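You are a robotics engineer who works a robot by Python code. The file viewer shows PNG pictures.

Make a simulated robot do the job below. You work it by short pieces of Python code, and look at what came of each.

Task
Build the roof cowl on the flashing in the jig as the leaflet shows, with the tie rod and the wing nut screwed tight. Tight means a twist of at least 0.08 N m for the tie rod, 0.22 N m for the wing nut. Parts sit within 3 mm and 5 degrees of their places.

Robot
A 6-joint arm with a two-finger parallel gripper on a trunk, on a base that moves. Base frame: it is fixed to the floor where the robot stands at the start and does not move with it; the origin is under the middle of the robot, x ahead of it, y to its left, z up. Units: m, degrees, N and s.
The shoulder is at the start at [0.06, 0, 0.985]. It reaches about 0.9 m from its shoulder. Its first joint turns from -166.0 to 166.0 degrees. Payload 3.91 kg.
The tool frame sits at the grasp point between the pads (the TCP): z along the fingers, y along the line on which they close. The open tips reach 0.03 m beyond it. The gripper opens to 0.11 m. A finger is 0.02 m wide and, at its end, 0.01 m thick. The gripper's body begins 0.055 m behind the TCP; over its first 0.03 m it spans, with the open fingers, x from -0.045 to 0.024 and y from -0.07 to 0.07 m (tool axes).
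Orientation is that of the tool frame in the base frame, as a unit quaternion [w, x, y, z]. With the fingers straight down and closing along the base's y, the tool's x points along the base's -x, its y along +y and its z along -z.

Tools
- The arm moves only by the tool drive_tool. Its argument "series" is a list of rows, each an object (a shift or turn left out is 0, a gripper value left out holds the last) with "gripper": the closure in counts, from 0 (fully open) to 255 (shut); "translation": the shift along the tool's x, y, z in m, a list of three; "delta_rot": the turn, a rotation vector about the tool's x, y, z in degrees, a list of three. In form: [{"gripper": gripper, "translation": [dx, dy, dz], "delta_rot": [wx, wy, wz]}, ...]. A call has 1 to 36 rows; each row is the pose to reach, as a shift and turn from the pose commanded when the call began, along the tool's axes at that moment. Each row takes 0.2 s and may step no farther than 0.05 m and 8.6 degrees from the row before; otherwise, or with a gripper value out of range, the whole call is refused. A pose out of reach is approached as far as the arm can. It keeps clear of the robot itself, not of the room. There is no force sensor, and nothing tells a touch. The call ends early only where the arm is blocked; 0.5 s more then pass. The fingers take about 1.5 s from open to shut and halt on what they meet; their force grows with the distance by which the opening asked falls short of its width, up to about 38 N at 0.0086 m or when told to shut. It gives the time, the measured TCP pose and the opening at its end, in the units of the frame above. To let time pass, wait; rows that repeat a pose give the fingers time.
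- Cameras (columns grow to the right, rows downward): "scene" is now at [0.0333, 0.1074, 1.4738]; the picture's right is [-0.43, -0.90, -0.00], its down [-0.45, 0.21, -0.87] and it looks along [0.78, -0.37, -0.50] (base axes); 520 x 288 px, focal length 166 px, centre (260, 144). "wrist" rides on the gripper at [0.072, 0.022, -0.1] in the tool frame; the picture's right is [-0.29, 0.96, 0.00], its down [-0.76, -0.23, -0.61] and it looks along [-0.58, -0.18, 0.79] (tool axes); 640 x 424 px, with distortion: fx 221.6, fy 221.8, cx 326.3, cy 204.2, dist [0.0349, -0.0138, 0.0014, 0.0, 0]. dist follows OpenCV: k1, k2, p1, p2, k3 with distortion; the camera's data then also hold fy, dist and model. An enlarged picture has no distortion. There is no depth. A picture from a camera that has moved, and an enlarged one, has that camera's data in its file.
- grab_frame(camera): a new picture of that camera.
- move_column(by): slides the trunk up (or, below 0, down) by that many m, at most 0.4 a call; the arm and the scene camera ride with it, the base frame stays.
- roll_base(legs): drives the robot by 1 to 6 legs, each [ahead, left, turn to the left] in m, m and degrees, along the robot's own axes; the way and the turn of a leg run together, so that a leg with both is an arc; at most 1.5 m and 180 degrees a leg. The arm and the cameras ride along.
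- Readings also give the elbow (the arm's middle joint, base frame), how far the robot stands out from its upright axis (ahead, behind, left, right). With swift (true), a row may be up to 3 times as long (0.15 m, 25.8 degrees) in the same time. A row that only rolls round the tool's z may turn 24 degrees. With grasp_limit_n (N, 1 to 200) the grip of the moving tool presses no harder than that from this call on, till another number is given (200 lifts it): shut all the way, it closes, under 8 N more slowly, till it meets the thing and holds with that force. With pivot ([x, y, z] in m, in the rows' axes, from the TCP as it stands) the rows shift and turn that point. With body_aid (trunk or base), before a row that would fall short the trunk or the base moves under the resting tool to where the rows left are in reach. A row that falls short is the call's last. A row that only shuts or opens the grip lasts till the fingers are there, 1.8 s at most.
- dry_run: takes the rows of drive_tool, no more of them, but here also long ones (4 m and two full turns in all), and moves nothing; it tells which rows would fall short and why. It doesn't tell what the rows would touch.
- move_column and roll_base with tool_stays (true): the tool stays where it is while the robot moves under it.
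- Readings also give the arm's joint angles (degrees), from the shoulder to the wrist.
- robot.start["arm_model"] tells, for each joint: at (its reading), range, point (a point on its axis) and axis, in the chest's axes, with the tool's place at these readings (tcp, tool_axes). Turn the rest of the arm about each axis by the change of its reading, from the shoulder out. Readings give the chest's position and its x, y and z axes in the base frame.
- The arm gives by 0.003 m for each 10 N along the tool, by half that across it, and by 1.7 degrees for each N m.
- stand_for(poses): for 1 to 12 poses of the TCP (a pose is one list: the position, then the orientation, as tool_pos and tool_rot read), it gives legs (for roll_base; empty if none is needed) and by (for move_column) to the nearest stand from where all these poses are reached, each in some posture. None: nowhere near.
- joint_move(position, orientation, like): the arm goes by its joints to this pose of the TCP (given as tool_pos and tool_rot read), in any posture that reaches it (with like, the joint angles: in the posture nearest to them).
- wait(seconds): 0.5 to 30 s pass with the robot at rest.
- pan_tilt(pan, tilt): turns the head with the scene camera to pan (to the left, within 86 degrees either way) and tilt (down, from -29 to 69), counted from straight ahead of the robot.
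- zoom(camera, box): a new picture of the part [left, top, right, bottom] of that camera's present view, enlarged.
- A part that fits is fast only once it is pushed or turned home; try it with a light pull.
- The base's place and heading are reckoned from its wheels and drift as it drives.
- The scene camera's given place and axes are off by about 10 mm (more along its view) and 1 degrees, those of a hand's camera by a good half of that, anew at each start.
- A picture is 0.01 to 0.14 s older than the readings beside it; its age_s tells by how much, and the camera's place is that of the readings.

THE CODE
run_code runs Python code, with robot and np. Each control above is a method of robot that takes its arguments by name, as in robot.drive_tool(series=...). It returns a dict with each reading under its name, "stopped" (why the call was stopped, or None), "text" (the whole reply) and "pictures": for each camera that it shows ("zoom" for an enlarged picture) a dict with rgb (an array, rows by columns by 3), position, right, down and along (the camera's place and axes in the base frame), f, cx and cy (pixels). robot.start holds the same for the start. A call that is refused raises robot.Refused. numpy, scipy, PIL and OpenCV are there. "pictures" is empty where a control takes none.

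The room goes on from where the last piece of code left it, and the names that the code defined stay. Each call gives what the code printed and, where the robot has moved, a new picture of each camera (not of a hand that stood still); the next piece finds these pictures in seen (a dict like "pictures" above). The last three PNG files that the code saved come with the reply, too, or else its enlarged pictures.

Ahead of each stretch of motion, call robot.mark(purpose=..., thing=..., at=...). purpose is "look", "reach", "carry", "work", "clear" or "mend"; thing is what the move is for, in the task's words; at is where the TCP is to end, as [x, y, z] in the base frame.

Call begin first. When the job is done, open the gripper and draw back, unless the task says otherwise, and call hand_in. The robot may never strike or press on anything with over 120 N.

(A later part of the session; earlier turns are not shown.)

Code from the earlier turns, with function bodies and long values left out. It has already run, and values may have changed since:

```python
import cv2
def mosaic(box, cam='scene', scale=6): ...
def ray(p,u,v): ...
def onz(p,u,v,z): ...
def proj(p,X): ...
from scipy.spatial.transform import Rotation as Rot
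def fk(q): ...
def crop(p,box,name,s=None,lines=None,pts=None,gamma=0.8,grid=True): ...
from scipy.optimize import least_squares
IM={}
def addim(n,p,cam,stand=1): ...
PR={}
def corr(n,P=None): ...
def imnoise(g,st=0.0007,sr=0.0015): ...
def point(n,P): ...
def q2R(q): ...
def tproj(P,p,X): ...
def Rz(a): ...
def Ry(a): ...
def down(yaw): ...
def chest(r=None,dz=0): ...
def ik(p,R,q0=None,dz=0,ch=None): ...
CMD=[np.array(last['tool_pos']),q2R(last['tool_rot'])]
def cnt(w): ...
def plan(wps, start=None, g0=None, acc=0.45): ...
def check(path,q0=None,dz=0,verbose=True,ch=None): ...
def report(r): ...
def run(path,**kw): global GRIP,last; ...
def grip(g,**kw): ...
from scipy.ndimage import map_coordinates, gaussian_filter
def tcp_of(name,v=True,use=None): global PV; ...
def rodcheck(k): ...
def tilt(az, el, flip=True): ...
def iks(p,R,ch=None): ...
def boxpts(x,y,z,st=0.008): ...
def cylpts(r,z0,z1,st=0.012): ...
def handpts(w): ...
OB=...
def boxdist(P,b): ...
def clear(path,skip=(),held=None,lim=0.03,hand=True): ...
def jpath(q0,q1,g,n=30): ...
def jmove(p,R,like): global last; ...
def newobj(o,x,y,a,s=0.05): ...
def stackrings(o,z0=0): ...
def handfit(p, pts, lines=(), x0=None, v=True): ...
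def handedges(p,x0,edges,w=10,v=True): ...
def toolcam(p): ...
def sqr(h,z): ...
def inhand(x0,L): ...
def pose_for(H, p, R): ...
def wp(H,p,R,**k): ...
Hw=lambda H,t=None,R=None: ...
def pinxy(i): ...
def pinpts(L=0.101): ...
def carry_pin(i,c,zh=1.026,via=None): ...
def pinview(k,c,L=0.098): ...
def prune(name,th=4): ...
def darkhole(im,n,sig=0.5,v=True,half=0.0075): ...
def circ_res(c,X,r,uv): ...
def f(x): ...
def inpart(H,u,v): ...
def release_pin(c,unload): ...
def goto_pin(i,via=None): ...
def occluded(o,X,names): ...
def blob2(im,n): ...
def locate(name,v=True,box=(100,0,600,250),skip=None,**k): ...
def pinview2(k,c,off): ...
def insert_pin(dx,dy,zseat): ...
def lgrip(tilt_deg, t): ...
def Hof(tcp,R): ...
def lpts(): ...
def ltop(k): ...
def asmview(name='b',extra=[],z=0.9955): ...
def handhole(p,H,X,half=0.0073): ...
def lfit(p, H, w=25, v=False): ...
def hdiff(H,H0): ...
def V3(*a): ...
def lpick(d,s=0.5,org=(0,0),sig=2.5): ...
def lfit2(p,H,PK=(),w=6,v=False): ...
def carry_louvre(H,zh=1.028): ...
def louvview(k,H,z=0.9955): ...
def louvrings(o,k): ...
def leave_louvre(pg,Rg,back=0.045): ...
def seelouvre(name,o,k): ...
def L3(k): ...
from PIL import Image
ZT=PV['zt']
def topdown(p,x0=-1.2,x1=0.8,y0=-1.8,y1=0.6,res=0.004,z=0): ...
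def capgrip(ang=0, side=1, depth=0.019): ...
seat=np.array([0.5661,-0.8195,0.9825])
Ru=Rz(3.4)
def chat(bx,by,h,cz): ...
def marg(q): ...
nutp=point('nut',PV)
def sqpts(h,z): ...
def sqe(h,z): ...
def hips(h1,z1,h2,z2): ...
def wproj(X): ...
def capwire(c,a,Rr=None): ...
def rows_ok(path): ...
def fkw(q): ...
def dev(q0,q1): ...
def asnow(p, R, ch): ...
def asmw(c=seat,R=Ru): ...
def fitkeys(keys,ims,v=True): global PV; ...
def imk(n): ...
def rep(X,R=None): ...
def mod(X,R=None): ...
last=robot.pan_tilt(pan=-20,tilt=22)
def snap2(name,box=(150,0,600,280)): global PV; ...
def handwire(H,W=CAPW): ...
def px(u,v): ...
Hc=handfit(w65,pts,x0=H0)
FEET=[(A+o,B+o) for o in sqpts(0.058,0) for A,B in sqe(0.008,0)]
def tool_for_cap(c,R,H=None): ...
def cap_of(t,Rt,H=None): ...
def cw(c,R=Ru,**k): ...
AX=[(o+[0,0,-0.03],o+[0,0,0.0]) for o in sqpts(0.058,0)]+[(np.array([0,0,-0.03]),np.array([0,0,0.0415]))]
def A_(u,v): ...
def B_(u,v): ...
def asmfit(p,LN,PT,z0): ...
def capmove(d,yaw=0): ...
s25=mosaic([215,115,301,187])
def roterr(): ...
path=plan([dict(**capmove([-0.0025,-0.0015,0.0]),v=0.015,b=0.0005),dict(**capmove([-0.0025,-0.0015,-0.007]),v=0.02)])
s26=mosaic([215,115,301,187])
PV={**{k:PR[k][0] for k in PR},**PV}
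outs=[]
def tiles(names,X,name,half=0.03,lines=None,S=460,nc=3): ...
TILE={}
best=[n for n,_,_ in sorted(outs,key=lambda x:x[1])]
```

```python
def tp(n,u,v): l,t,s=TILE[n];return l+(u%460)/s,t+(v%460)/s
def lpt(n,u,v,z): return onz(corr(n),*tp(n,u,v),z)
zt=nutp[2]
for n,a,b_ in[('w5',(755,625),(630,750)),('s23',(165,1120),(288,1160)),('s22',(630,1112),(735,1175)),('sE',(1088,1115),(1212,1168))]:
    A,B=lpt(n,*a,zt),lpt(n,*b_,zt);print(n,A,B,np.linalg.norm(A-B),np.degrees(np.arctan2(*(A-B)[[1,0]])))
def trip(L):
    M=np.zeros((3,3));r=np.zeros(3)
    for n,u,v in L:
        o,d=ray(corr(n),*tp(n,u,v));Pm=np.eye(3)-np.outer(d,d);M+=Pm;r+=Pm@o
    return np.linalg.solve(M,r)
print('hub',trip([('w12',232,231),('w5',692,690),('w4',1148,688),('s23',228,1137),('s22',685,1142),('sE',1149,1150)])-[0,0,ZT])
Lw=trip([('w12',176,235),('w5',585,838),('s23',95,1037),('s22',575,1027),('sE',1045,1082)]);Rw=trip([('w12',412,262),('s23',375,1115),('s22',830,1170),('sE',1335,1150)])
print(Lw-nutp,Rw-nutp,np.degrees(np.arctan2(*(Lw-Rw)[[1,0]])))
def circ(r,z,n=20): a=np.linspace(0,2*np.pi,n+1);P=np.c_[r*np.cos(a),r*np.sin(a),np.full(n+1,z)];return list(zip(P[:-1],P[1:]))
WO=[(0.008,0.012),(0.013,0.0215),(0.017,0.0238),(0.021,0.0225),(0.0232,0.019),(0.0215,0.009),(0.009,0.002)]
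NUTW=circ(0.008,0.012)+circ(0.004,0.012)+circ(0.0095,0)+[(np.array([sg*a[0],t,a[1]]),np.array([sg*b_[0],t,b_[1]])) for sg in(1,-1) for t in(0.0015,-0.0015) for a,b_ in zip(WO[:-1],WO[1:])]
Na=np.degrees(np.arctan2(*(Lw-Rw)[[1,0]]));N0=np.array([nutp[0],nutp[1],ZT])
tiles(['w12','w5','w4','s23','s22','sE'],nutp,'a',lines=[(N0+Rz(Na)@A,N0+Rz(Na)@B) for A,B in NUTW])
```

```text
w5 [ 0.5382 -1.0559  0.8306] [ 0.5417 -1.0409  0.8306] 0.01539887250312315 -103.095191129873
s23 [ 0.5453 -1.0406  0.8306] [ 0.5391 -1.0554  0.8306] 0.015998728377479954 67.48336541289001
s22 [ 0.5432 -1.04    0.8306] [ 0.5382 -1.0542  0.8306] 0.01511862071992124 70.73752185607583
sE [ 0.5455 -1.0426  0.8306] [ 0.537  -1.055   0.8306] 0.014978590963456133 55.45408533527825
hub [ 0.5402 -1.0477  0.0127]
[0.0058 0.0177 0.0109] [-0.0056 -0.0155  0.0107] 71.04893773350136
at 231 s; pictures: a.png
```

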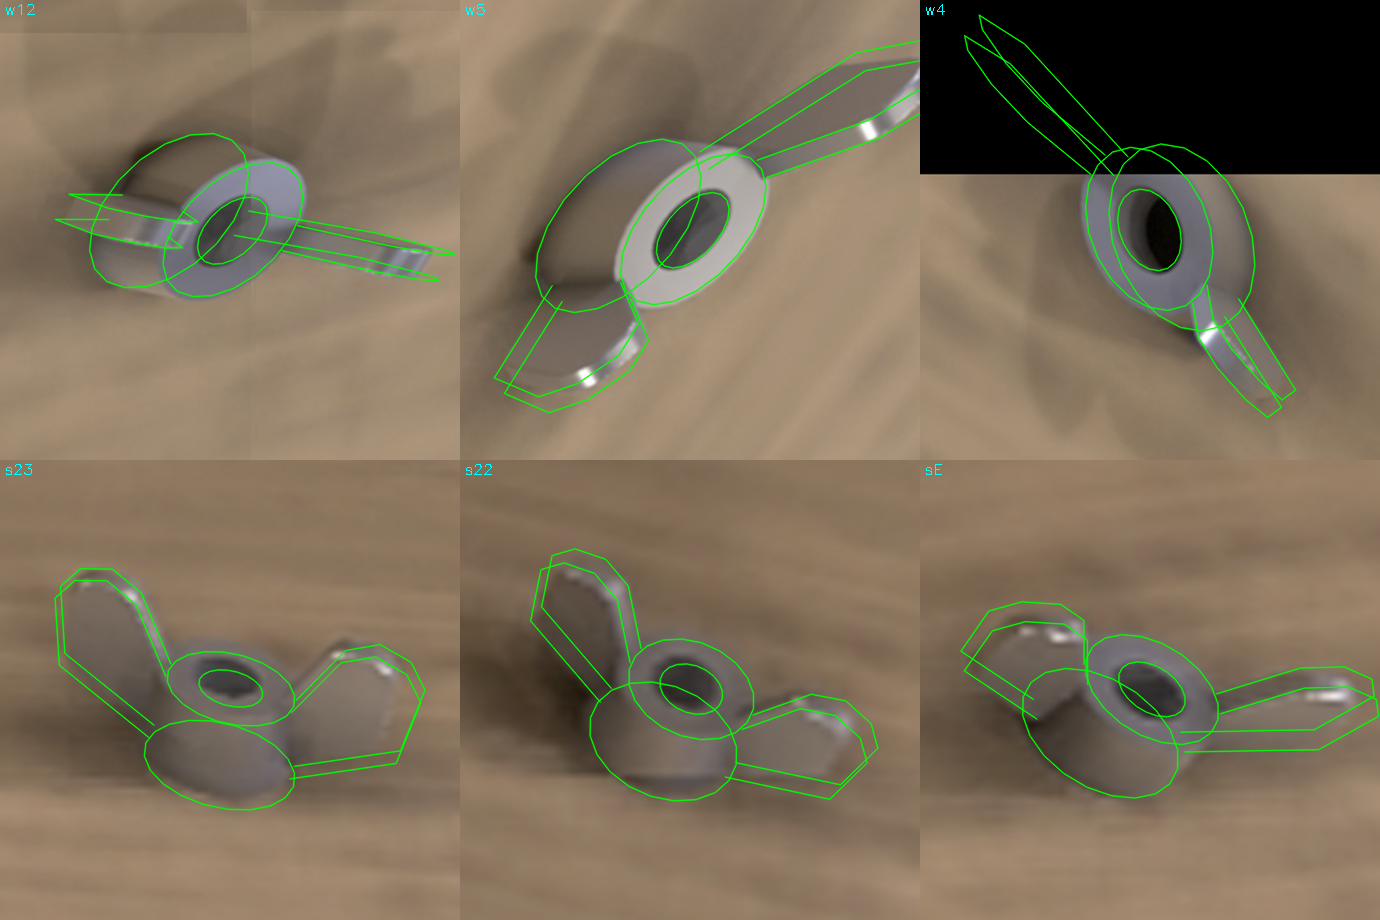

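```python
OB['capon']=(seat[0],seat[1],3.4,0.092,0.092,0.986,1.004);OB['capon2']=(seat[0],seat[1],3.4,0.05,0.05,0.986,1.02);OB['nut']=(N0[0],N0[1],Na,0.021,0.0095,ZT,ZT+0.023)
N0=np.array([0.5402,-1.0478,ZT]);Na=71.0
GREL=cnt(0.0068);GN=cnt(0.036)
Pn,Rn=rep(N0+[0,0,0.066],down(Na))
t0,R0=CMD[0].copy(),CMD[1].copy()
def rr(axis,deg): return Rot.from_rotvec(np.radians(deg)*np.array(axis)/np.linalg.norm(axis)).as_matrix()
best=None
for az in(-10,-25,-40):
  for y2 in(-0.88,-0.93,-0.98):
    R2=Rz(az-3.4)@Rz(3.4)@Ry(34.4+25)@Rz(-3.4)@R0
    wps=[dict(p=t0-0.03*R0[:,2],v=0.06,b=0.005,g=GREL),dict(p=t0-0.05*R0[:,2],v=0.15,b=0.015,g=GREL),dict(p=[0.41,y2,0.94],R=R2,b=0.12,g=GN),dict(p=Pn+[0,0,0.02],R=Rn,b=0.015),dict(p=Pn,v=0.1)]
    path=plan(wps,g0=GREL);print(az,y2,end=' ');Q,bad=check(path)
    clear([(*mod(p,R),g) for p,R,g in path[5:]],lim=0.02)
```

```text
-10 -0.88 rows 21 bad [] end q [ 33.  35.   0.  43.   0. 101. -74.] max step [ 6.  7.  0. 10. 15. 10. 14.]
clearance {'louvs': (0.0072, 7), 'capon': (0.001, 9), 'nut': (0.0155, 15)}
-10 -0.93 rows 21 bad [] end q [ 33.  35.   0.  43.   0. 101. -74.] max step [ 5.  7.  0. 11. 18. 10. 18.]
clearance {'capon': (0.0187, 8), 'nut': (0.0155, 15)}
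-10 -0.98 rows 21 bad [] end q [ 33.  35.   0.  43.   0. 101. -74.] max step [ 4.  7.  0. 11. 23. 11. 23.]
clearance {'nut': (0.0155, 15)}
-25 -0.88 rows 22 bad [] end q [ 33.  35.   0.  43.   0. 101. -74.] max step [ 7.  7.  0. 10. 11. 10. 12.]
clearance {'louvs': (0.0049, 10), 'capon': (-0.0001, 10), 'nut': (0.0155, 16)}
-25 -0.93 rows 22 bad [] end q [ 33.  35.   0.  43.   0. 101. -74.] max step [ 6.  7.  0. 10. 12. 10. 12.]
clearance {'capon': (0.0164, 9), 'nut': (0.0155, 16)}
-25 -0.98 rows 22 bad [] end q [ 33.  35.   0.  43.   0. 101. -74.] max step [ 5.  7.  0. 10. 14. 10. 13.]
clearance {'nut': (0.0155, 16)}
-40 -0.88 rows 23 bad [] end q [ 33.  35.   0.  43.   0. 101. -74.] max step [ 7.  6.  0.  9. 10.  9. 11.]
clearance {'louvs': (0.0023, 11), 'capon': (-0.0068, 10), 'nut': (0.0155, 17)}
-40 -0.93 rows 23 bad [] end q [ 33.  35.   0.  43.   0. 101. -74.] max step [ 6.  6.  0.  9. 10.  9. 11.]
clearance {'louvs': (0.0196, 10), 'capon': (0.011, 9), 'nut': (0.0155, 17)}
-40 -0.98 rows 23 bad [] end q [ 33.  35.   0.  43.   0. 101. -74.] max step [ 5.  7.  0.  9. 10.  9. 11.]
clearance {'nut': (0.0155, 17)}
at 231 s; pictures: none, as the robot has not moved
```

```python
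R2=Rz(-25)@Ry(34.4+25)@Rz(-3.4)@R0
wps=[dict(p=t0-0.03*R0[:,2],v=0.06,b=0.005,g=GREL),dict(p=t0-0.05*R0[:,2],v=0.15,b=0.015,g=GREL),dict(p=[0.405,-1.0,0.94],R=R2,b=0.12,g=GN),dict(p=Pn+[0,0,0.02],R=Rn,b=0.015),dict(p=Pn,v=0.1)]
path=plan(wps,g0=GREL);Q,bad=check(path);clear([(*mod(p,R),g) for p,R,g in path[5:]],lim=0.04);rows_ok(path)
def armclear(Q):
    c,Rc=chest();best={}
    for i,q in enumerate(Q):
        t,R,pts=fk(q);S=[pts[1],pts[3],pts[4],pts[5],pts[6]];P=np.vstack([a+(b_-a)*np.linspace(0,1,12)[:,None] for a,b_ in zip(S[:-1],S[1:])])@Rc.T+c
        for n,bx in OB.items():
            d=boxdist(P,bx)
            if d<best.get(n,(9,))[0]: best[n]=(round(float(d),3),i)
    print('arm axis',{k:v for k,v in best.items() if v[0]<0.14})
armclear(Q)
for p,R,g in path[:7]: print((R0.T@(p-t0)*1000).round(1),round(g),np.degrees(Rot.from_matrix(R0.T@R).magnitude()).round(1))
```

```text
rows 22 bad [] end q [ 33.  35.   0.  43.   0. 101. -74.] max step [ 5.  7.  0. 10. 14. 10. 14.]
clearance {'table': (0.036, 16), 'louvs': (0.0243, 0), 'capon': (0.0332, 0), 'nut': (0.0155, 16)}
every row is in reach
arm axis {'table': (0.105, 0), 'jig': (0.12, 0), 'louvs': (0.121, 16), 'capon': (0.106, 16)}
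[-0.  -0.  -7.6] 239 0.0
[ -0.   -0.  -19.3] 239 0.0
[  0.   -0.  -33.2] 239 0.0
[  8.1  -0.4 -51.6] 236 3.0
[ 28.3  -1.2 -55.7] 228 10.6
[ 49.1  -2.2 -59.9] 220 18.4
[ 69.9  -3.1 -64.1] 212 26.2
at 231 s; pictures: scene, wrist
```

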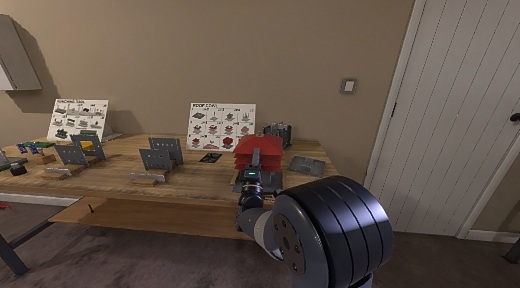

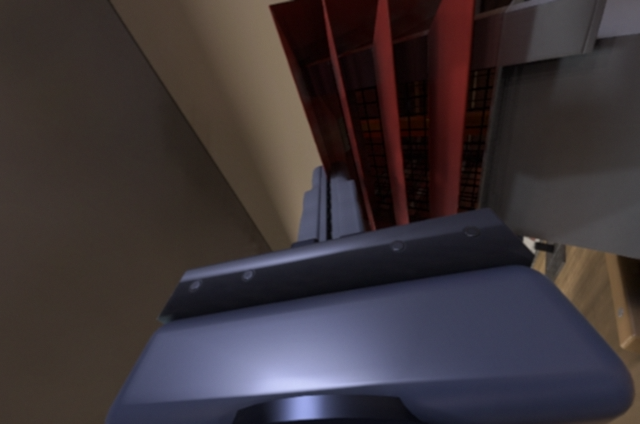

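```python
robot.mark(purpose='clear',thing='cap',at=[float(x) for x in t0-0.05*R0[:,2]])
grip(GREL)
snap2('w70')
crop(toolcam(w70),[650,0,2400,1450],'a',lines=handwire(Hc,FEET),gamma=0.5)
assert last['grip_width']>0.005
robot.mark(purpose='reach',thing='wing nut',at=[float(x) for x in Pn])
run(path)
snap2('w71',(200,60,460,260))
crop(corr('w71'),[0,0,1560,1200],'b',lines=[(N0+Rz(Na)@A,N0+Rz(Na)@B) for A,B in NUTW])
```

```text
t 231.7 stopped None pos [ 0.4667 -0.8216  0.9818] err mm [ 0.  -0.8 -0.4] rot err [-0.09 -0.13  0.28] grip 0.0063 q [-2.9, 18.4, 0.0, 108.7, -156.1, 76.9, 66.6] chest z 0.7377
a origin (650, 0) scale 0.759
t 237.1 stopped None pos [ 0.5394 -1.043   0.8846] err mm [ 0.4  1.3 -0.3] rot err [ 0.16 -0.03  0.  ] grip 0.0361 q [33.1, 35.3, 0.0, 42.9, 0.1, 101.7, -73.8] chest z 0.7376
b origin (0, 0) scale 0.897
at 237 s; pictures: scene, wrist, a.png, b.png
```

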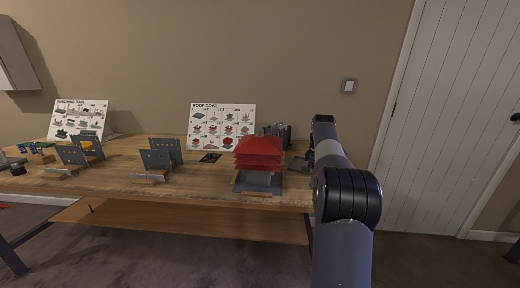

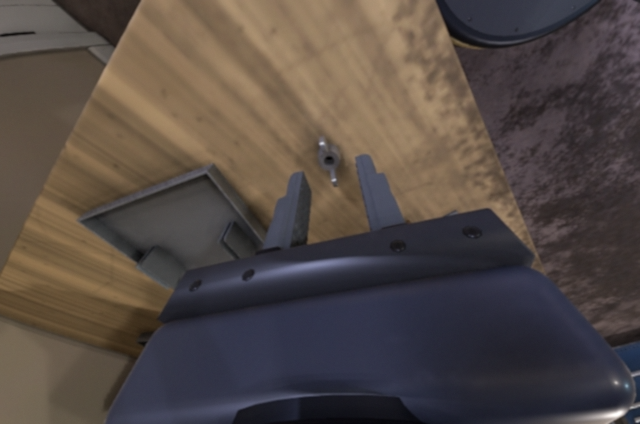

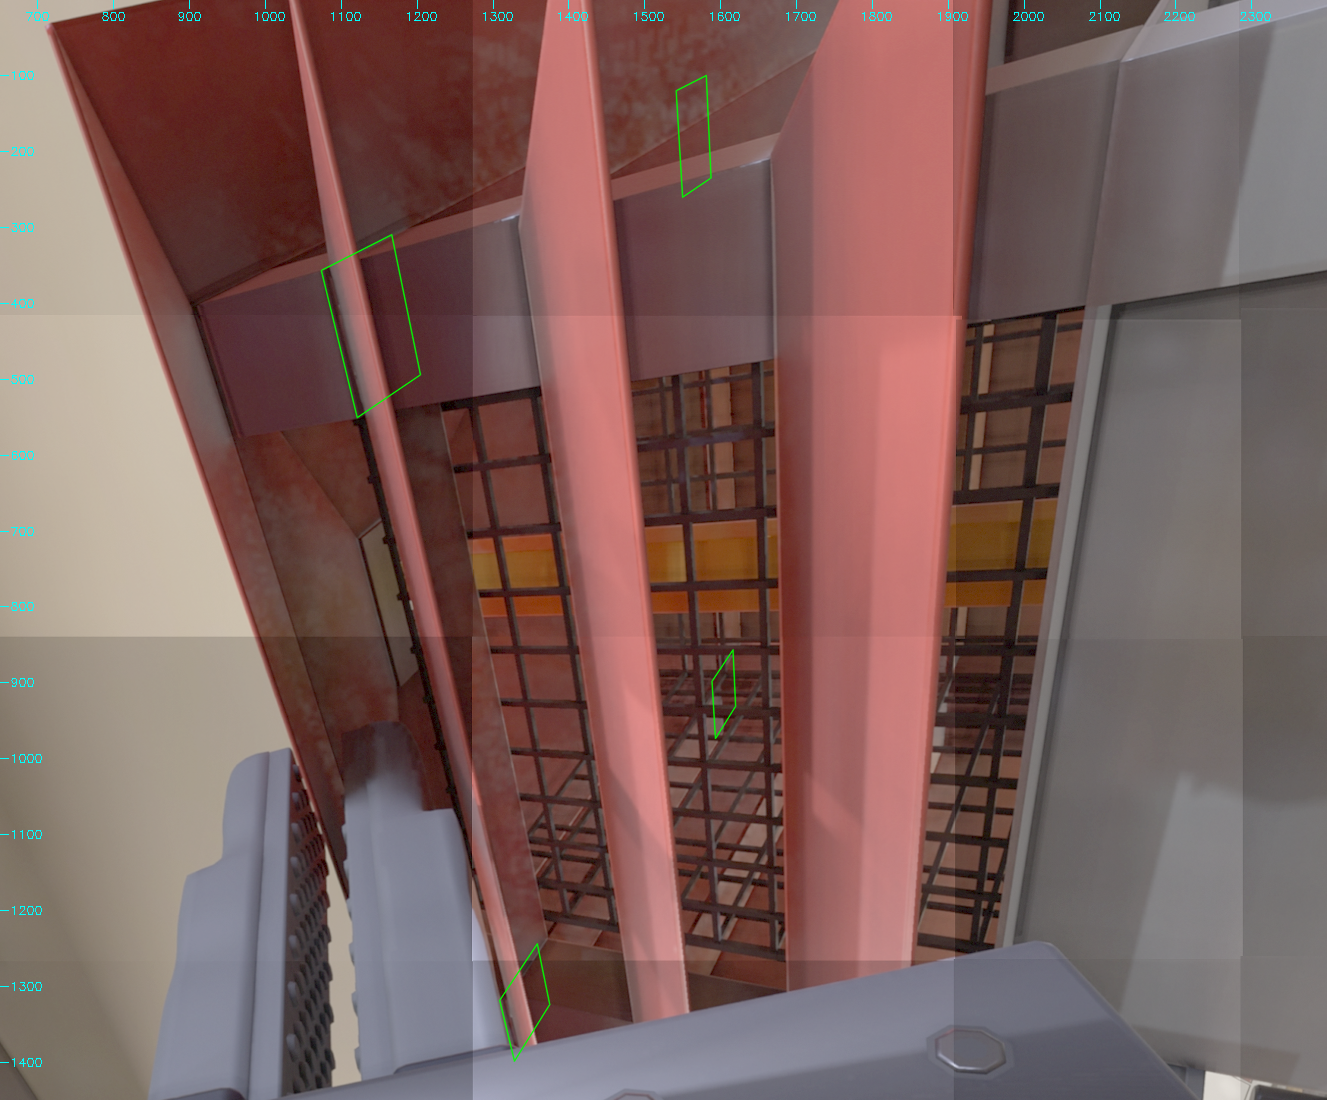

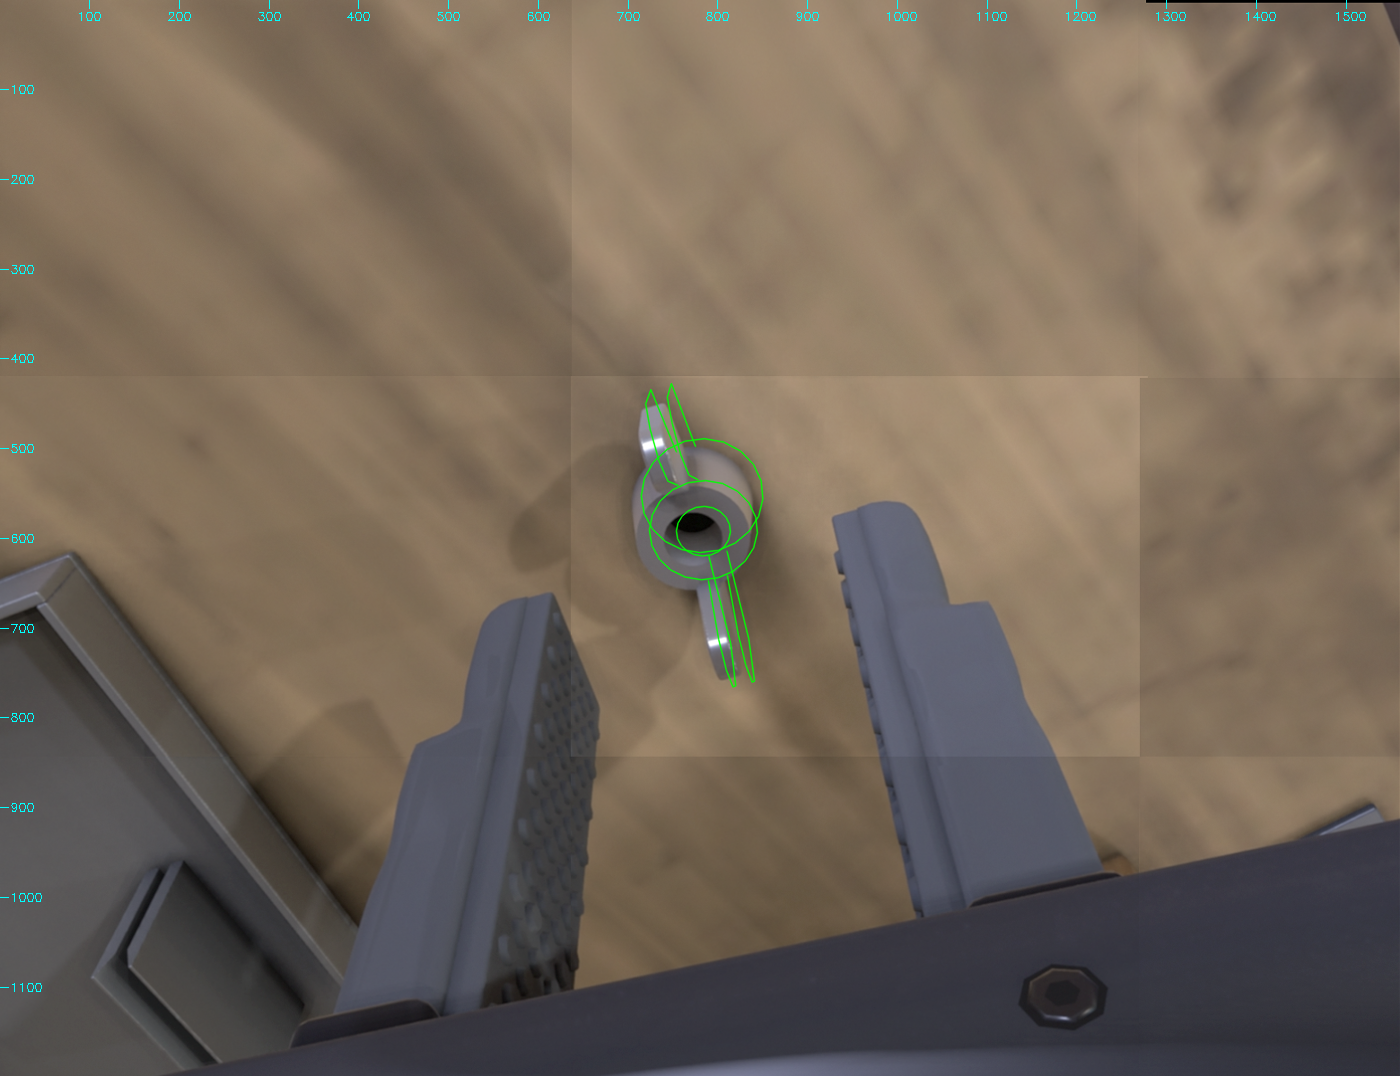

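```python
s27=mosaic([225,120,330,210]);addim('s27',s27,'s',2);imnoise('s27',0.001,0.003);PV={**{k:PR[k][0] for k in PR},**PV}
crop(corr('s27'),[0,20,630,540],'a',lines=capwire(seat,3.4)[:12]+asmw()[4:8])
crop(corr('w71'),[670,430,910,780],'b',s=3,gamma=0.6)
def ellipse_pts(p,c,r0,r1,n=72,pol=0):
    from scipy.ndimage import map_coordinates
    g=gaussian_filter(p['rgb'].astype(float),(0.8,0.8,0));out=[]
    for a in np.linspace(0,2*np.pi,n,endpoint=False):
        A,B=r0(a),r1(a);T=np.linspace(0,1,60)[:,None];P=A+(B-A)*T
        v=np.stack([map_coordinates(g[...,k],[P[:,1],P[:,0]],order=1) for k in range(3)],1);d=np.gradient(v,axis=0)
        m=np.linalg.norm(d,axis=1) if pol==0 else pol*d.sum(1);k=np.argmax(m[2:-2])+2;out.append((*P[k],m[k]*60/np.linalg.norm(B-A)))
    return np.array(out)
def circfit(n,X,r,dr=0.0012,pol=0,cam=None,v=True):
    p=cam or corr(n);X=np.array(X,float)
    for it in range(3):
        E=ellipse_pts(p,None,lambda a:proj(p,X+(r-dr)*np.array([np.cos(a),np.sin(a),0])),lambda a:proj(p,X+(r+dr)*np.array([np.cos(a),np.sin(a),0])),pol=pol)
        W=np.array([onz(p,u,v_,X[2]) for u,v_,_ in E])[:,:2];w=np.clip(E[:,2]/np.percentile(E[:,2],70),0,1)
        s=least_squares(lambda x:w*(np.linalg.norm(W-x[:2],axis=1)-x[2])/1e-4,[X[0],X[1],r],loss='cauchy',x_scale=1e-3);X[:2]=s.x[:2];r=s.x[2];dr*=0.7
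    if v: print(n,'centre',X.round(5),'r',round(r*1000,3),'inl',(np.abs(s.fun)<1.5).mean().round(2))
    return X,r
for n in['w12','w13','w5','w19']:
    circfit(n,N0+[0,0,0.012],0.004,pol=1);circfit(n,N0+[0,0,0.012],0.0085)
g=onz(corr('w71'),693/0.897,537/0.897,ZT+0.012)
circfit('w71',g,0.004,pol=1);circfit('w71',g,0.0085)
```

```text
a origin (0, 20) scale 2.115
b origin (670, 430) scale 3
w12 centre [ 0.54   -1.0481  0.8309] r 4.339 inl 0.99
w12 centre [ 0.54   -1.0481  0.8309] r 8.479 inl 0.97
w13 centre [ 0.54   -1.048   0.8309] r 4.348 inl 1.0
w13 centre [ 0.5401 -1.048   0.8309] r 8.483 inl 0.97
w5 centre [ 0.5402 -1.0482  0.8309] r 4.301 inl 0.97
w5 centre [ 0.5403 -1.0481  0.8309] r 8.465 inl 0.79
w19 centre [ 0.54   -1.0481  0.8309] r 3.814 inl 0.53
w19 centre [ 0.5399 -1.0486  0.8309] r 8.397 inl 0.38
w71 centre [ 0.5422 -1.0476  0.8309] r 4.327 inl 1.0
w71 centre [ 0.5422 -1.0476  0.8309] r 8.445 inl 0.85
at 237 s; pictures: a.png, b.png
```

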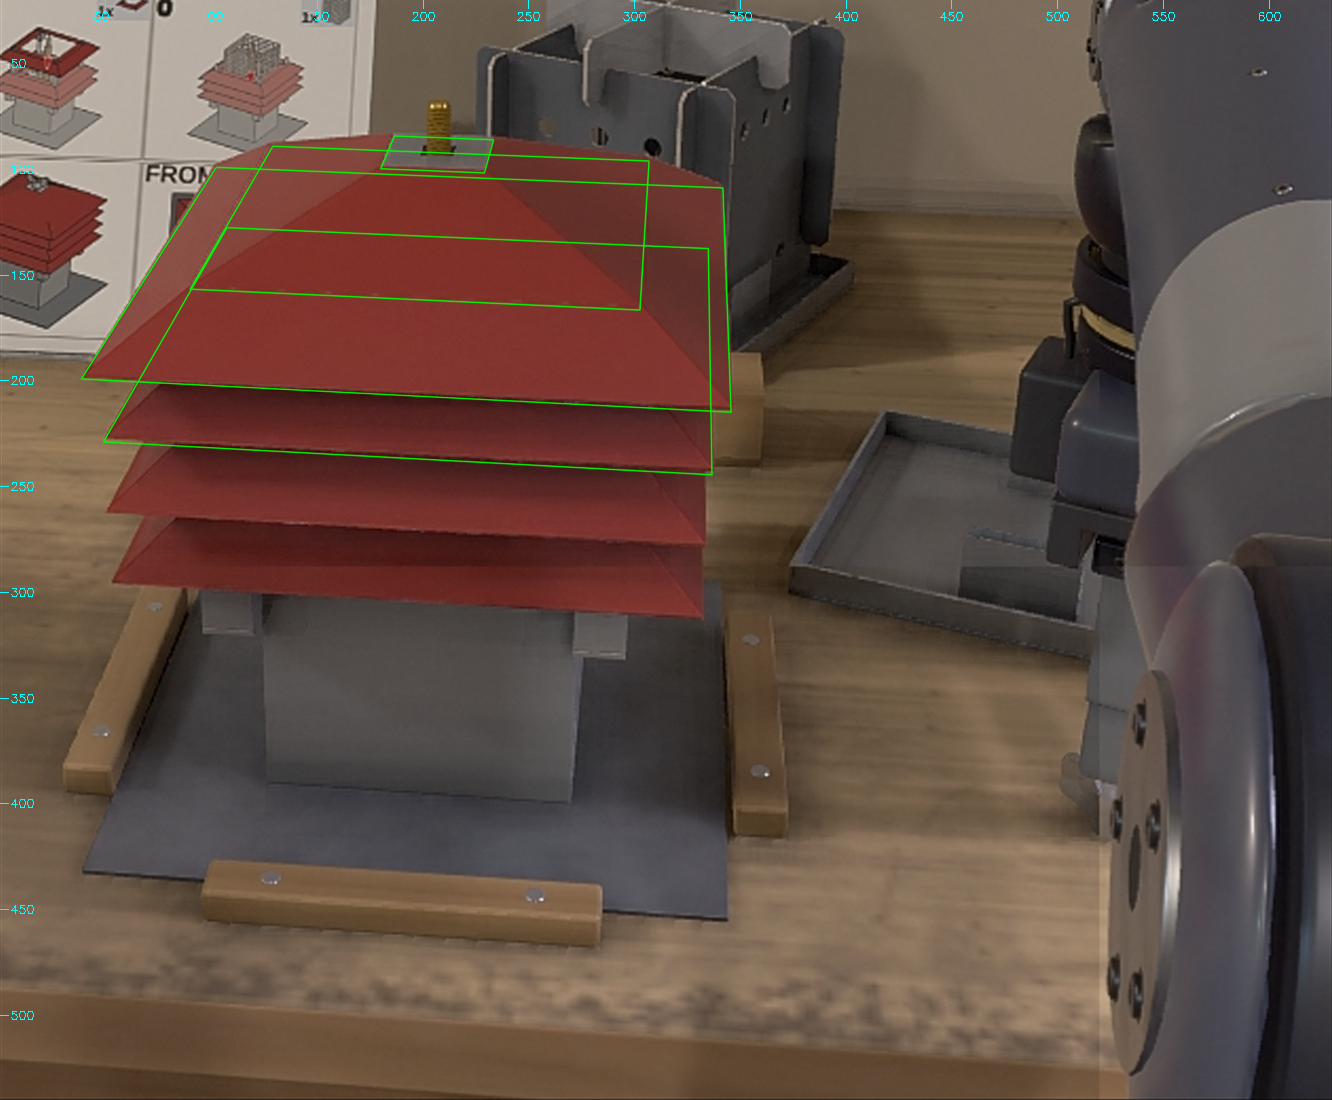

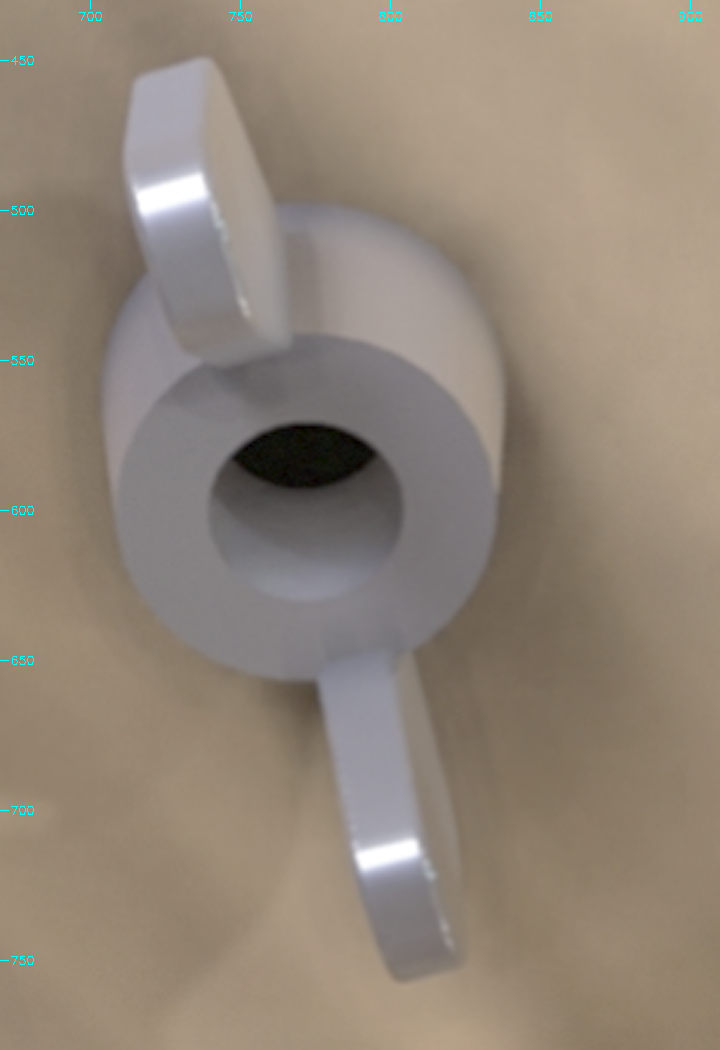

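```python
def nut_in_tool(p,zguess,guess=(0,0),v=True):
    # hub top centre in tool axes; depth from the known radii
    c=toolcam(p);X=np.array([guess[0],guess[1],zguess])
    for it in range(2):
        X1,r1=circfit('bore',X,0.00434,pol=1,cam=c,v=v and it==1);X2,r2=circfit('hub',X1,0.00848,dr=0.0008,cam=c,v=v and it==1)
        k=(0.00434+2*0.00848)/(r1+2*r2);X=c['position']+(X1-c['position'])*k if it==0 else X1
    return X
tm,Rm=mod(w71['tp'],w71['tR']);Xg=Rm.T@(np.array([0.5422,-1.0476,0.8309])-tm);print(Xg)
Xn=nut_in_tool(w71,Xg[2],Xg[:2]);print(Xn)
c=toolcam(w71);A=onz(c,670+170/3,430+195/3,Xn[2]-0.011);B=onz(c,670+388/3,430+853/3,Xn[2]-0.011);print(A,B,np.degrees(np.arctan2(*(A-B)[[1,0]])))
```

```text
[ 0.0006 -0.0019  0.0537]
bore centre [ 0.0003 -0.002   0.0543] r 4.338 inl 1.0
hub centre [ 0.0003 -0.002   0.0543] r 8.478 inl 0.92
[ 0.0003 -0.002   0.0543]
[ 0.0202 -0.0019  0.0433] [-0.0113 -0.0017  0.0433] -0.49915750561820327
at 237 s; pictures: none, as the robot has not moved
```

```python
Rt=w71['tR'];Pg=CMD[0]+Rt@[0.0003,-0.002,0.0338]
robot.mark(purpose='reach',thing='wing nut',at=[float(x) for x in Pg])
path=plan([dict(p=Pg,v=0.08)])
run(path+[(Pg,CMD[1].copy(),255)],grasp_limit_n=20)
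snap2('w72',(270,110,400,250))
Xn=nut_in_tool(w72,0.0205);print(Xn)
crop(toolcam(w72),[0,0,780,840],'a',gamma=0.6,pts=[Xn,np.array([0,0,Xn[2]])])
```

```text
t 239.6 stopped None pos [ 0.5424 -1.0443  0.8498] err mm [ 1.6  0.8 -1.3] rot err [0.03 0.16 0.  ] grip 0.0173 q [33.2, 35.4, 0.0, 48.5, 0.1, 96.2, -74.0] chest z 0.7377
bore centre [-0.0027 -0.0008  0.0247] r 3.916 inl 0.71
hub centre [-0.0033 -0.0007  0.0247] r 8.752 inl 0.89
[-0.0027 -0.0008  0.0247]
a origin (0, 0) scale 1.31
at 240 s; pictures: scene, wrist, a.png
```

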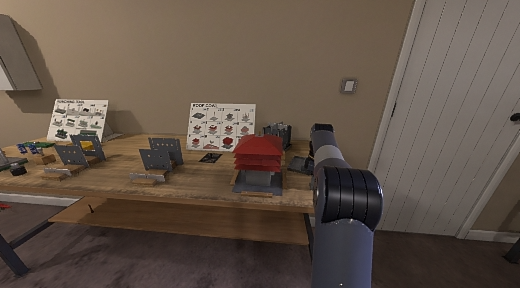

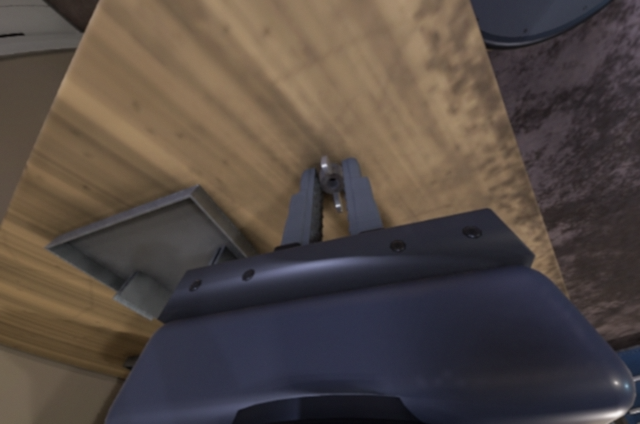

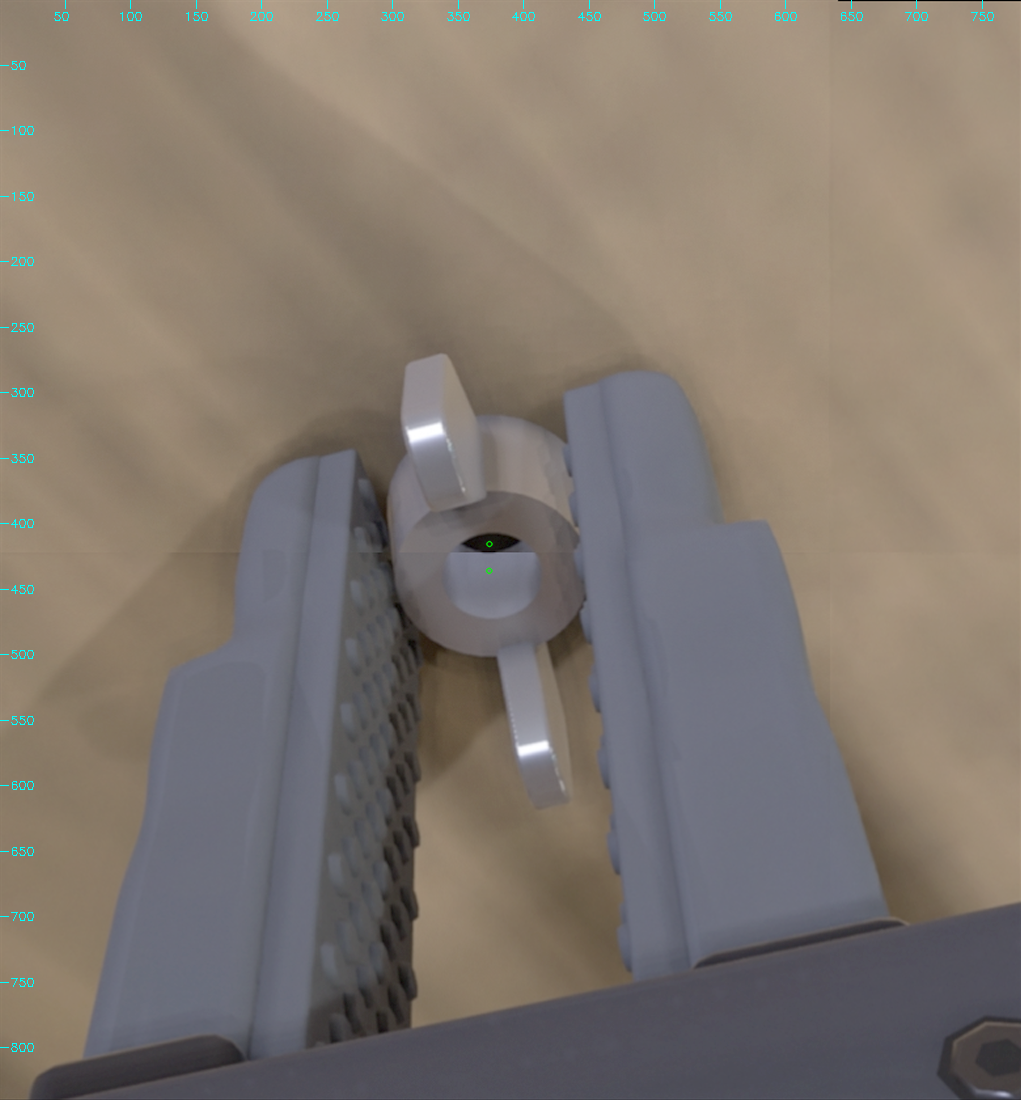

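```python
NB=[279,143,279+640/6,143+424/6]
def nutpic():
    p=robot.zoom(camera='wrist',box=[float(x) for x in NB])['pictures']['zoom'];return p
pn=nutpic();Xn=nut_in_tool(pn,0.0205);print(Xn)
for z in(0.019,0.0205,0.022): circfit('b',[0,0,z],0.00434,pol=1,cam=toolcam(pn))
crop(toolcam(pn),[160,30,480,424],'a',gamma=0.6,pts=[Xn,np.array([0,0,Xn[2]])])
```

```text
bore centre [-0.0009 -0.0001  0.0209] r 4.346 inl 1.0
hub centre [-0.001  -0.0001  0.0209] r 8.479 inl 0.88
[-0.0009 -0.0001  0.0209]
b centre [0.0002 0.0001 0.019 ] r 4.281 inl 1.0
b centre [-0.0007 -0.0001  0.0205] r 4.331 inl 1.0
b centre [-0.0016 -0.0003  0.022 ] r 4.374 inl 1.0
a origin (160, 30) scale 2.792
at 240 s; pictures: a.png
```

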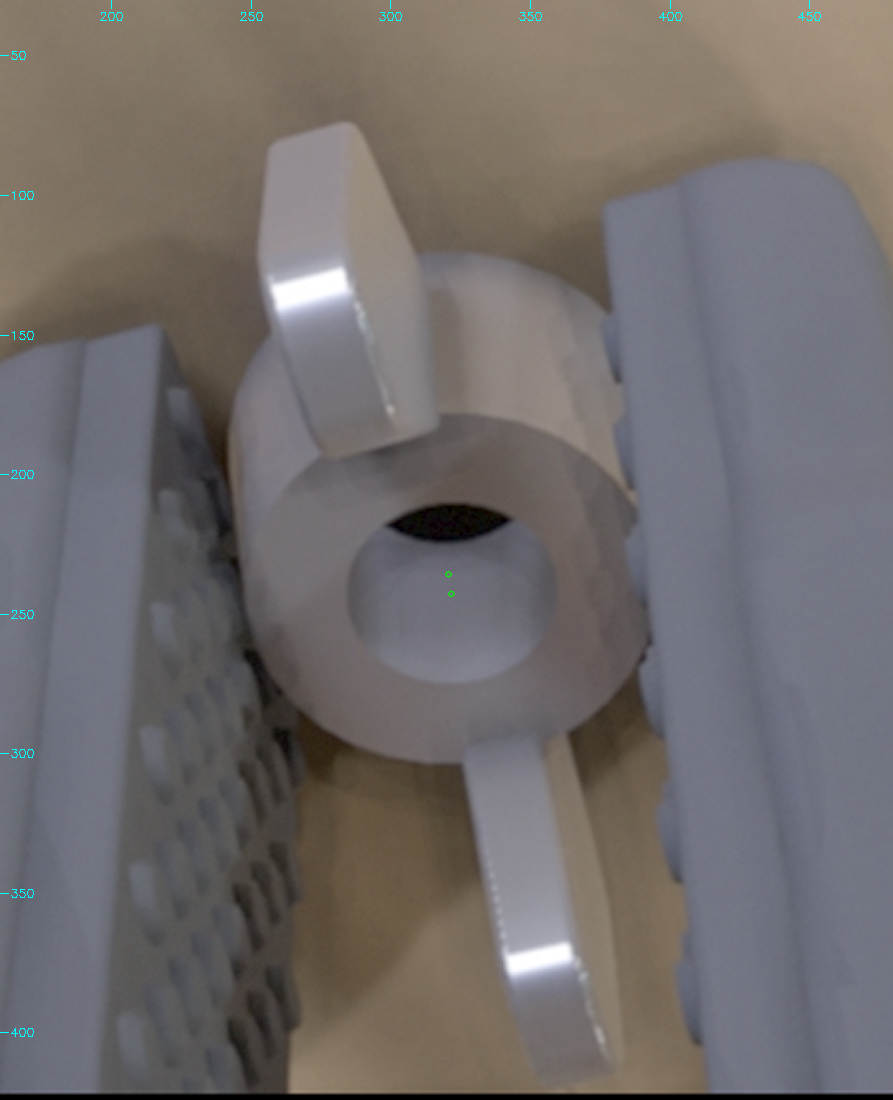

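```python
NUT=np.array([-0.0008,-0.0001,0.0327])   # bottom centre in tool axes
stud=rep(seat)+[0.0015,0.0005,0];stud[2]=1.042;print(stud)
robot.mark(purpose='carry',thing='wing nut',at=[float(x) for x in stud+[0,0,0.031]])
z0=last['chest position'][2]
last=robot.move_column(by=0.27);CMD[0]=CMD[0]+[0,0,last['chest position'][2]-z0];report(last)
q,_=ik(stud+[0,0,0.06],down(150));print(q)
yaw=150+(q[6]+167);print(yaw)
Rh=down(yaw);Ph=stud+[0,0,0.028]-Rh@NUT
path=plan([dict(p=Ph,R=Rh,w=41)]);Q,_=check(path);clear([(*mod(p,R),g) for p,R,g in path],held=(0.017,None),lim=0.06);rows_ok(path)
```

```text
[ 0.5657 -0.8154  1.042 ]
t 243.3 stopped None pos [ 0.5411 -1.0447  1.1201] err mm [0.3 0.4 4.1] rot err [0.03 0.16 0.  ] grip 0.0173 q [33.2, 35.5, 0.0, 47.5, 0.1, 97.1, -74.0] chest z 1.0026
[  10.0055   47.3611    0.       31.3959    0.0317  101.1998 -129.6831]
187.3169393744383
rows 17 bad [] end q [  10.   48.    0.   31.    0.  101. -167.] max step [2. 1. 0. 2. 0. 1. 7.]
clearance {'rod': (0.0317, 16), 'capon2': (0.0527, 16)}
every row is in reach
at 243 s; pictures: scene, wrist
```

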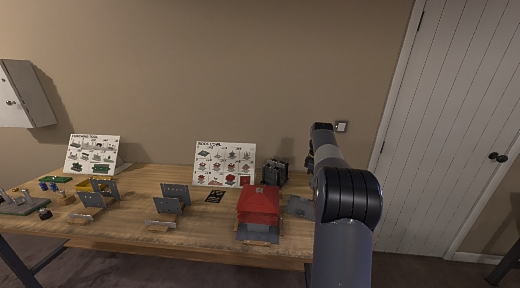

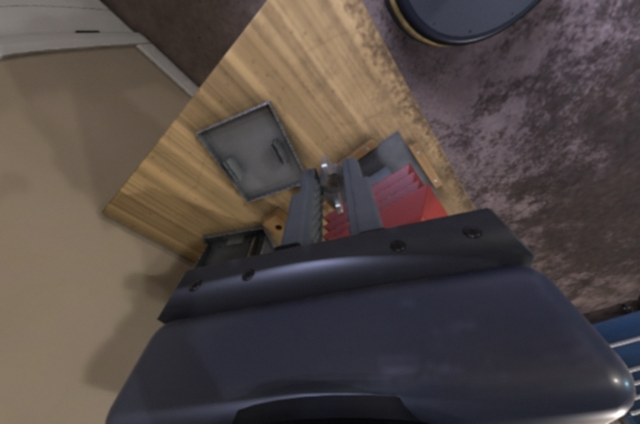

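```python
CMD[0][2]=0.8511+0.27
path=plan([dict(p=Ph,R=Rh,w=41)])
run(path)
snap2('w73',(170,0,500,250))
pn=nutpic();Xn=nut_in_tool(pn,0.0205);print(Xn)
crop(corr('w73'),[0,0,1980,1500],'a',lines=capwire(seat,3.4)+[(seat+A,seat+B) for A,B in circ(0.004,0.059)],gamma=0.7)
s28=mosaic([225,165,311,237]);addim('s28',s28,'s',2);imnoise('s28',0.001,0.003);PV={**{k:PR[k][0] for k in PR},**PV}
crop(corr('s28'),[0,0,516,432],'b',s=2)
```

```text
t 247.7 stopped None pos [ 0.566  -0.8155  1.1028] err mm [-0.5 -0.1  0.1] rot err [0.22 0.13 0.02] grip 0.0173 q [10.0, 47.6, 0.0, 30.5, 0.2, 101.9, -167.0] chest z 1.0027
bore centre [-0.003  -0.0008  0.0237] r 3.905 inl 0.58
hub centre [-0.0026 -0.0006  0.0237] r 8.656 inl 0.96
[-0.003  -0.0008  0.0237]
a origin (0, 0) scale 0.707
b origin (0, 0) scale 2
at 248 s; pictures: scene, wrist, a.png, b.png
```

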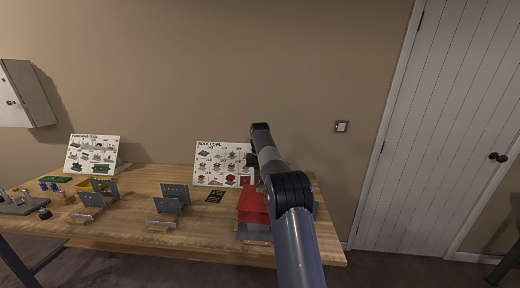

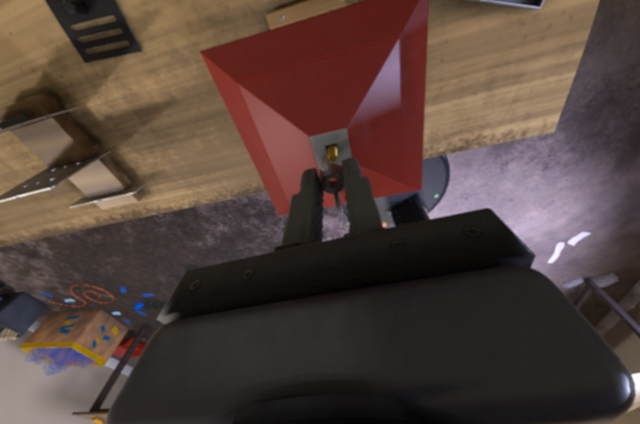

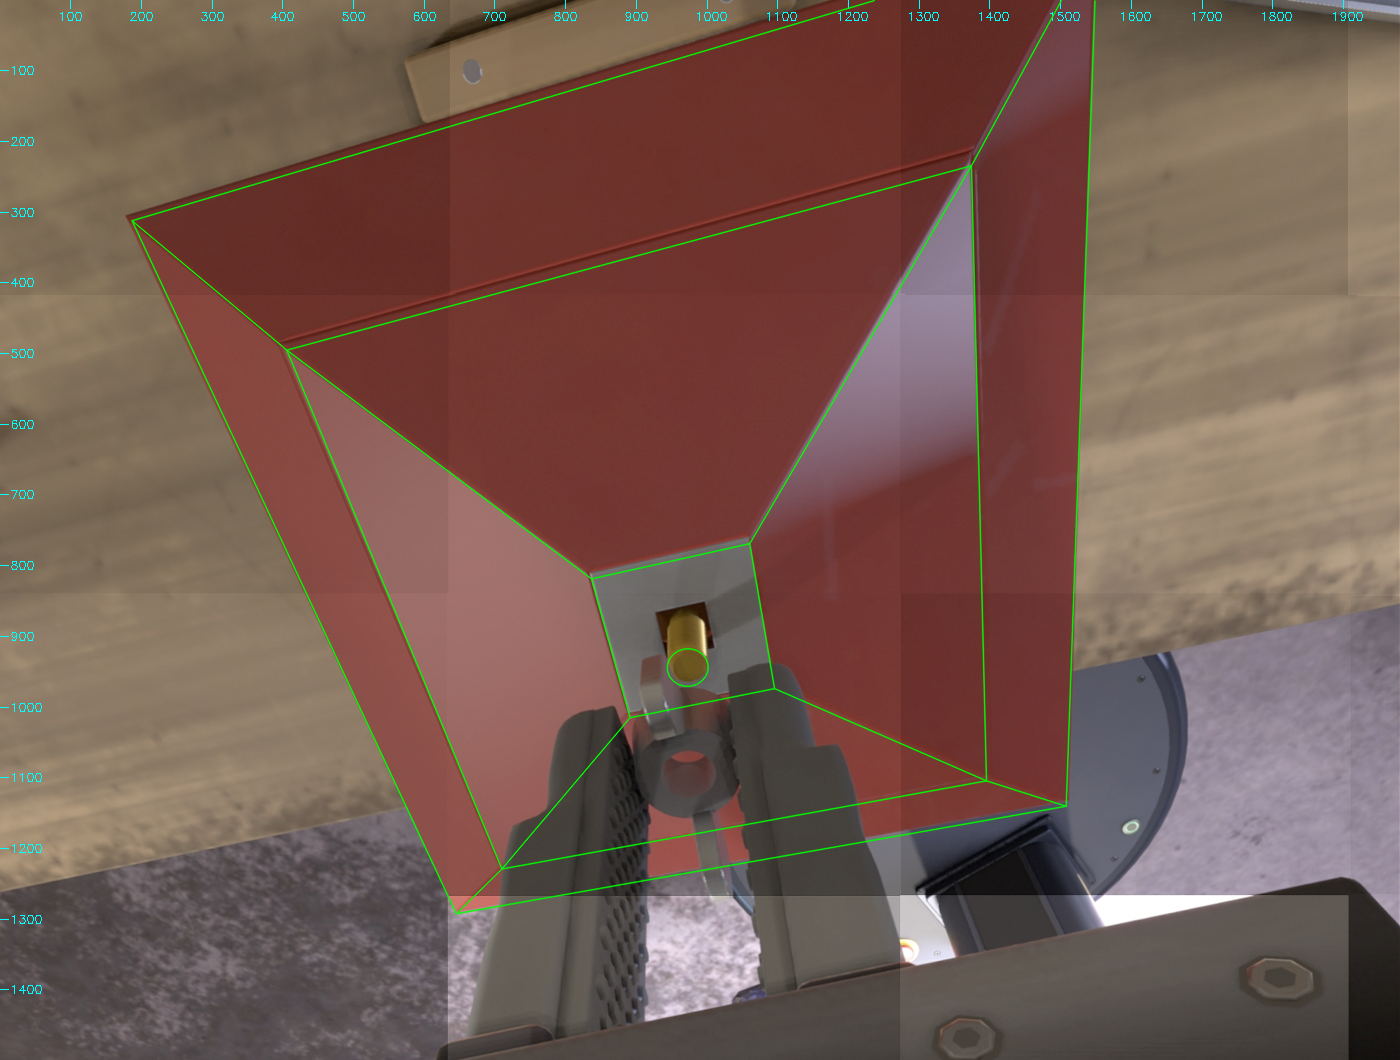

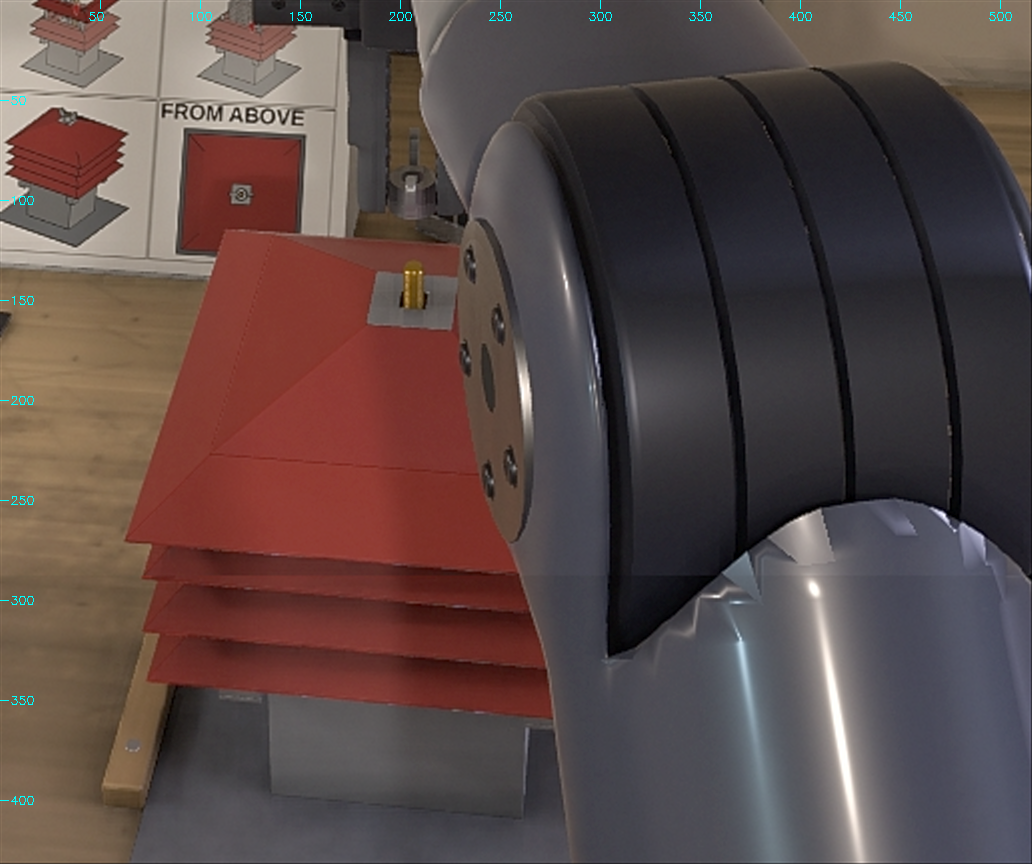

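```python
NB2=[279,125,279+640/6,125+424/6]
ps=robot.zoom(camera='wrist',box=[float(x) for x in NB2])['pictures']['zoom']
crop(toolcam(ps),[130,0,500,424],'a',gamma=0.55,pts=[np.array([-0.0008,-0.0001,0.0207])],lines=[(np.array([-0.0008,-0.0001,0.0207])+A,np.array([-0.0008,-0.0001,0.0207])+B) for A,B in circ(0.00434,0)+circ(0.00848,0)])
crop(corr('s28'),[170,55,250,175],'b',s=8)
s=0.707
cp={(0.0918,0.0918,0.0045):(127,216),(0.0654,0.0654,0.0226):(281,342),(0.0654,-0.0654,0.0226):(975,150),(-0.0918,-0.0918,0.0045):(1067,805),(0.016,0.016,0.044):(590,572),(0.016,-0.016,0.044):(749,537)}
tm,Rm=mod(w73['tp'],w73['tR']);Hg=(Rm.T@Ru,Rm.T@(seat-tm))
ed=[(A,B,0.08,0.92) for A,B in sqe(0.0918,0.0042)]
print([ (A,B) for A,B,_,_ in ed])
H1=handfit(w73,[(np.array(X),np.array(uv)/s,2) for X,uv in cp.items()],x0=Hg)
print(H1[0]@[0,0,0.044]+H1[1],H1[0]@[0,0,0.0595]+H1[1],H1[0][:,2])
```

```text
a origin (130, 0) scale 2.594
b origin (170, 55) scale 8
[(array([0.0918, 0.0918, 0.0042]), array([ 0.0918, -0.0918,  0.0042])), (array([ 0.0918, -0.0918,  0.0042]), array([-0.0918, -0.0918,  0.0042])), (array([-0.0918, -0.0918,  0.0042]), array([-0.0918,  0.0918,  0.0042])), (array([-0.0918,  0.0918,  0.0042]), array([0.0918, 0.0918, 0.0042]))]
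in hand: shift mm [ 1.5  0.5 -1. ] rot [-0.12 -0.24 -0.2 ] max res 2.9 sd [0.19 0.22 0.43 0.36 0.3  0.13]
[-0.0001  0.0009  0.0753] [-0.      0.0008  0.0598] [ 0.0019 -0.0061 -1.    ]
at 248 s; pictures: a.png, b.png
```

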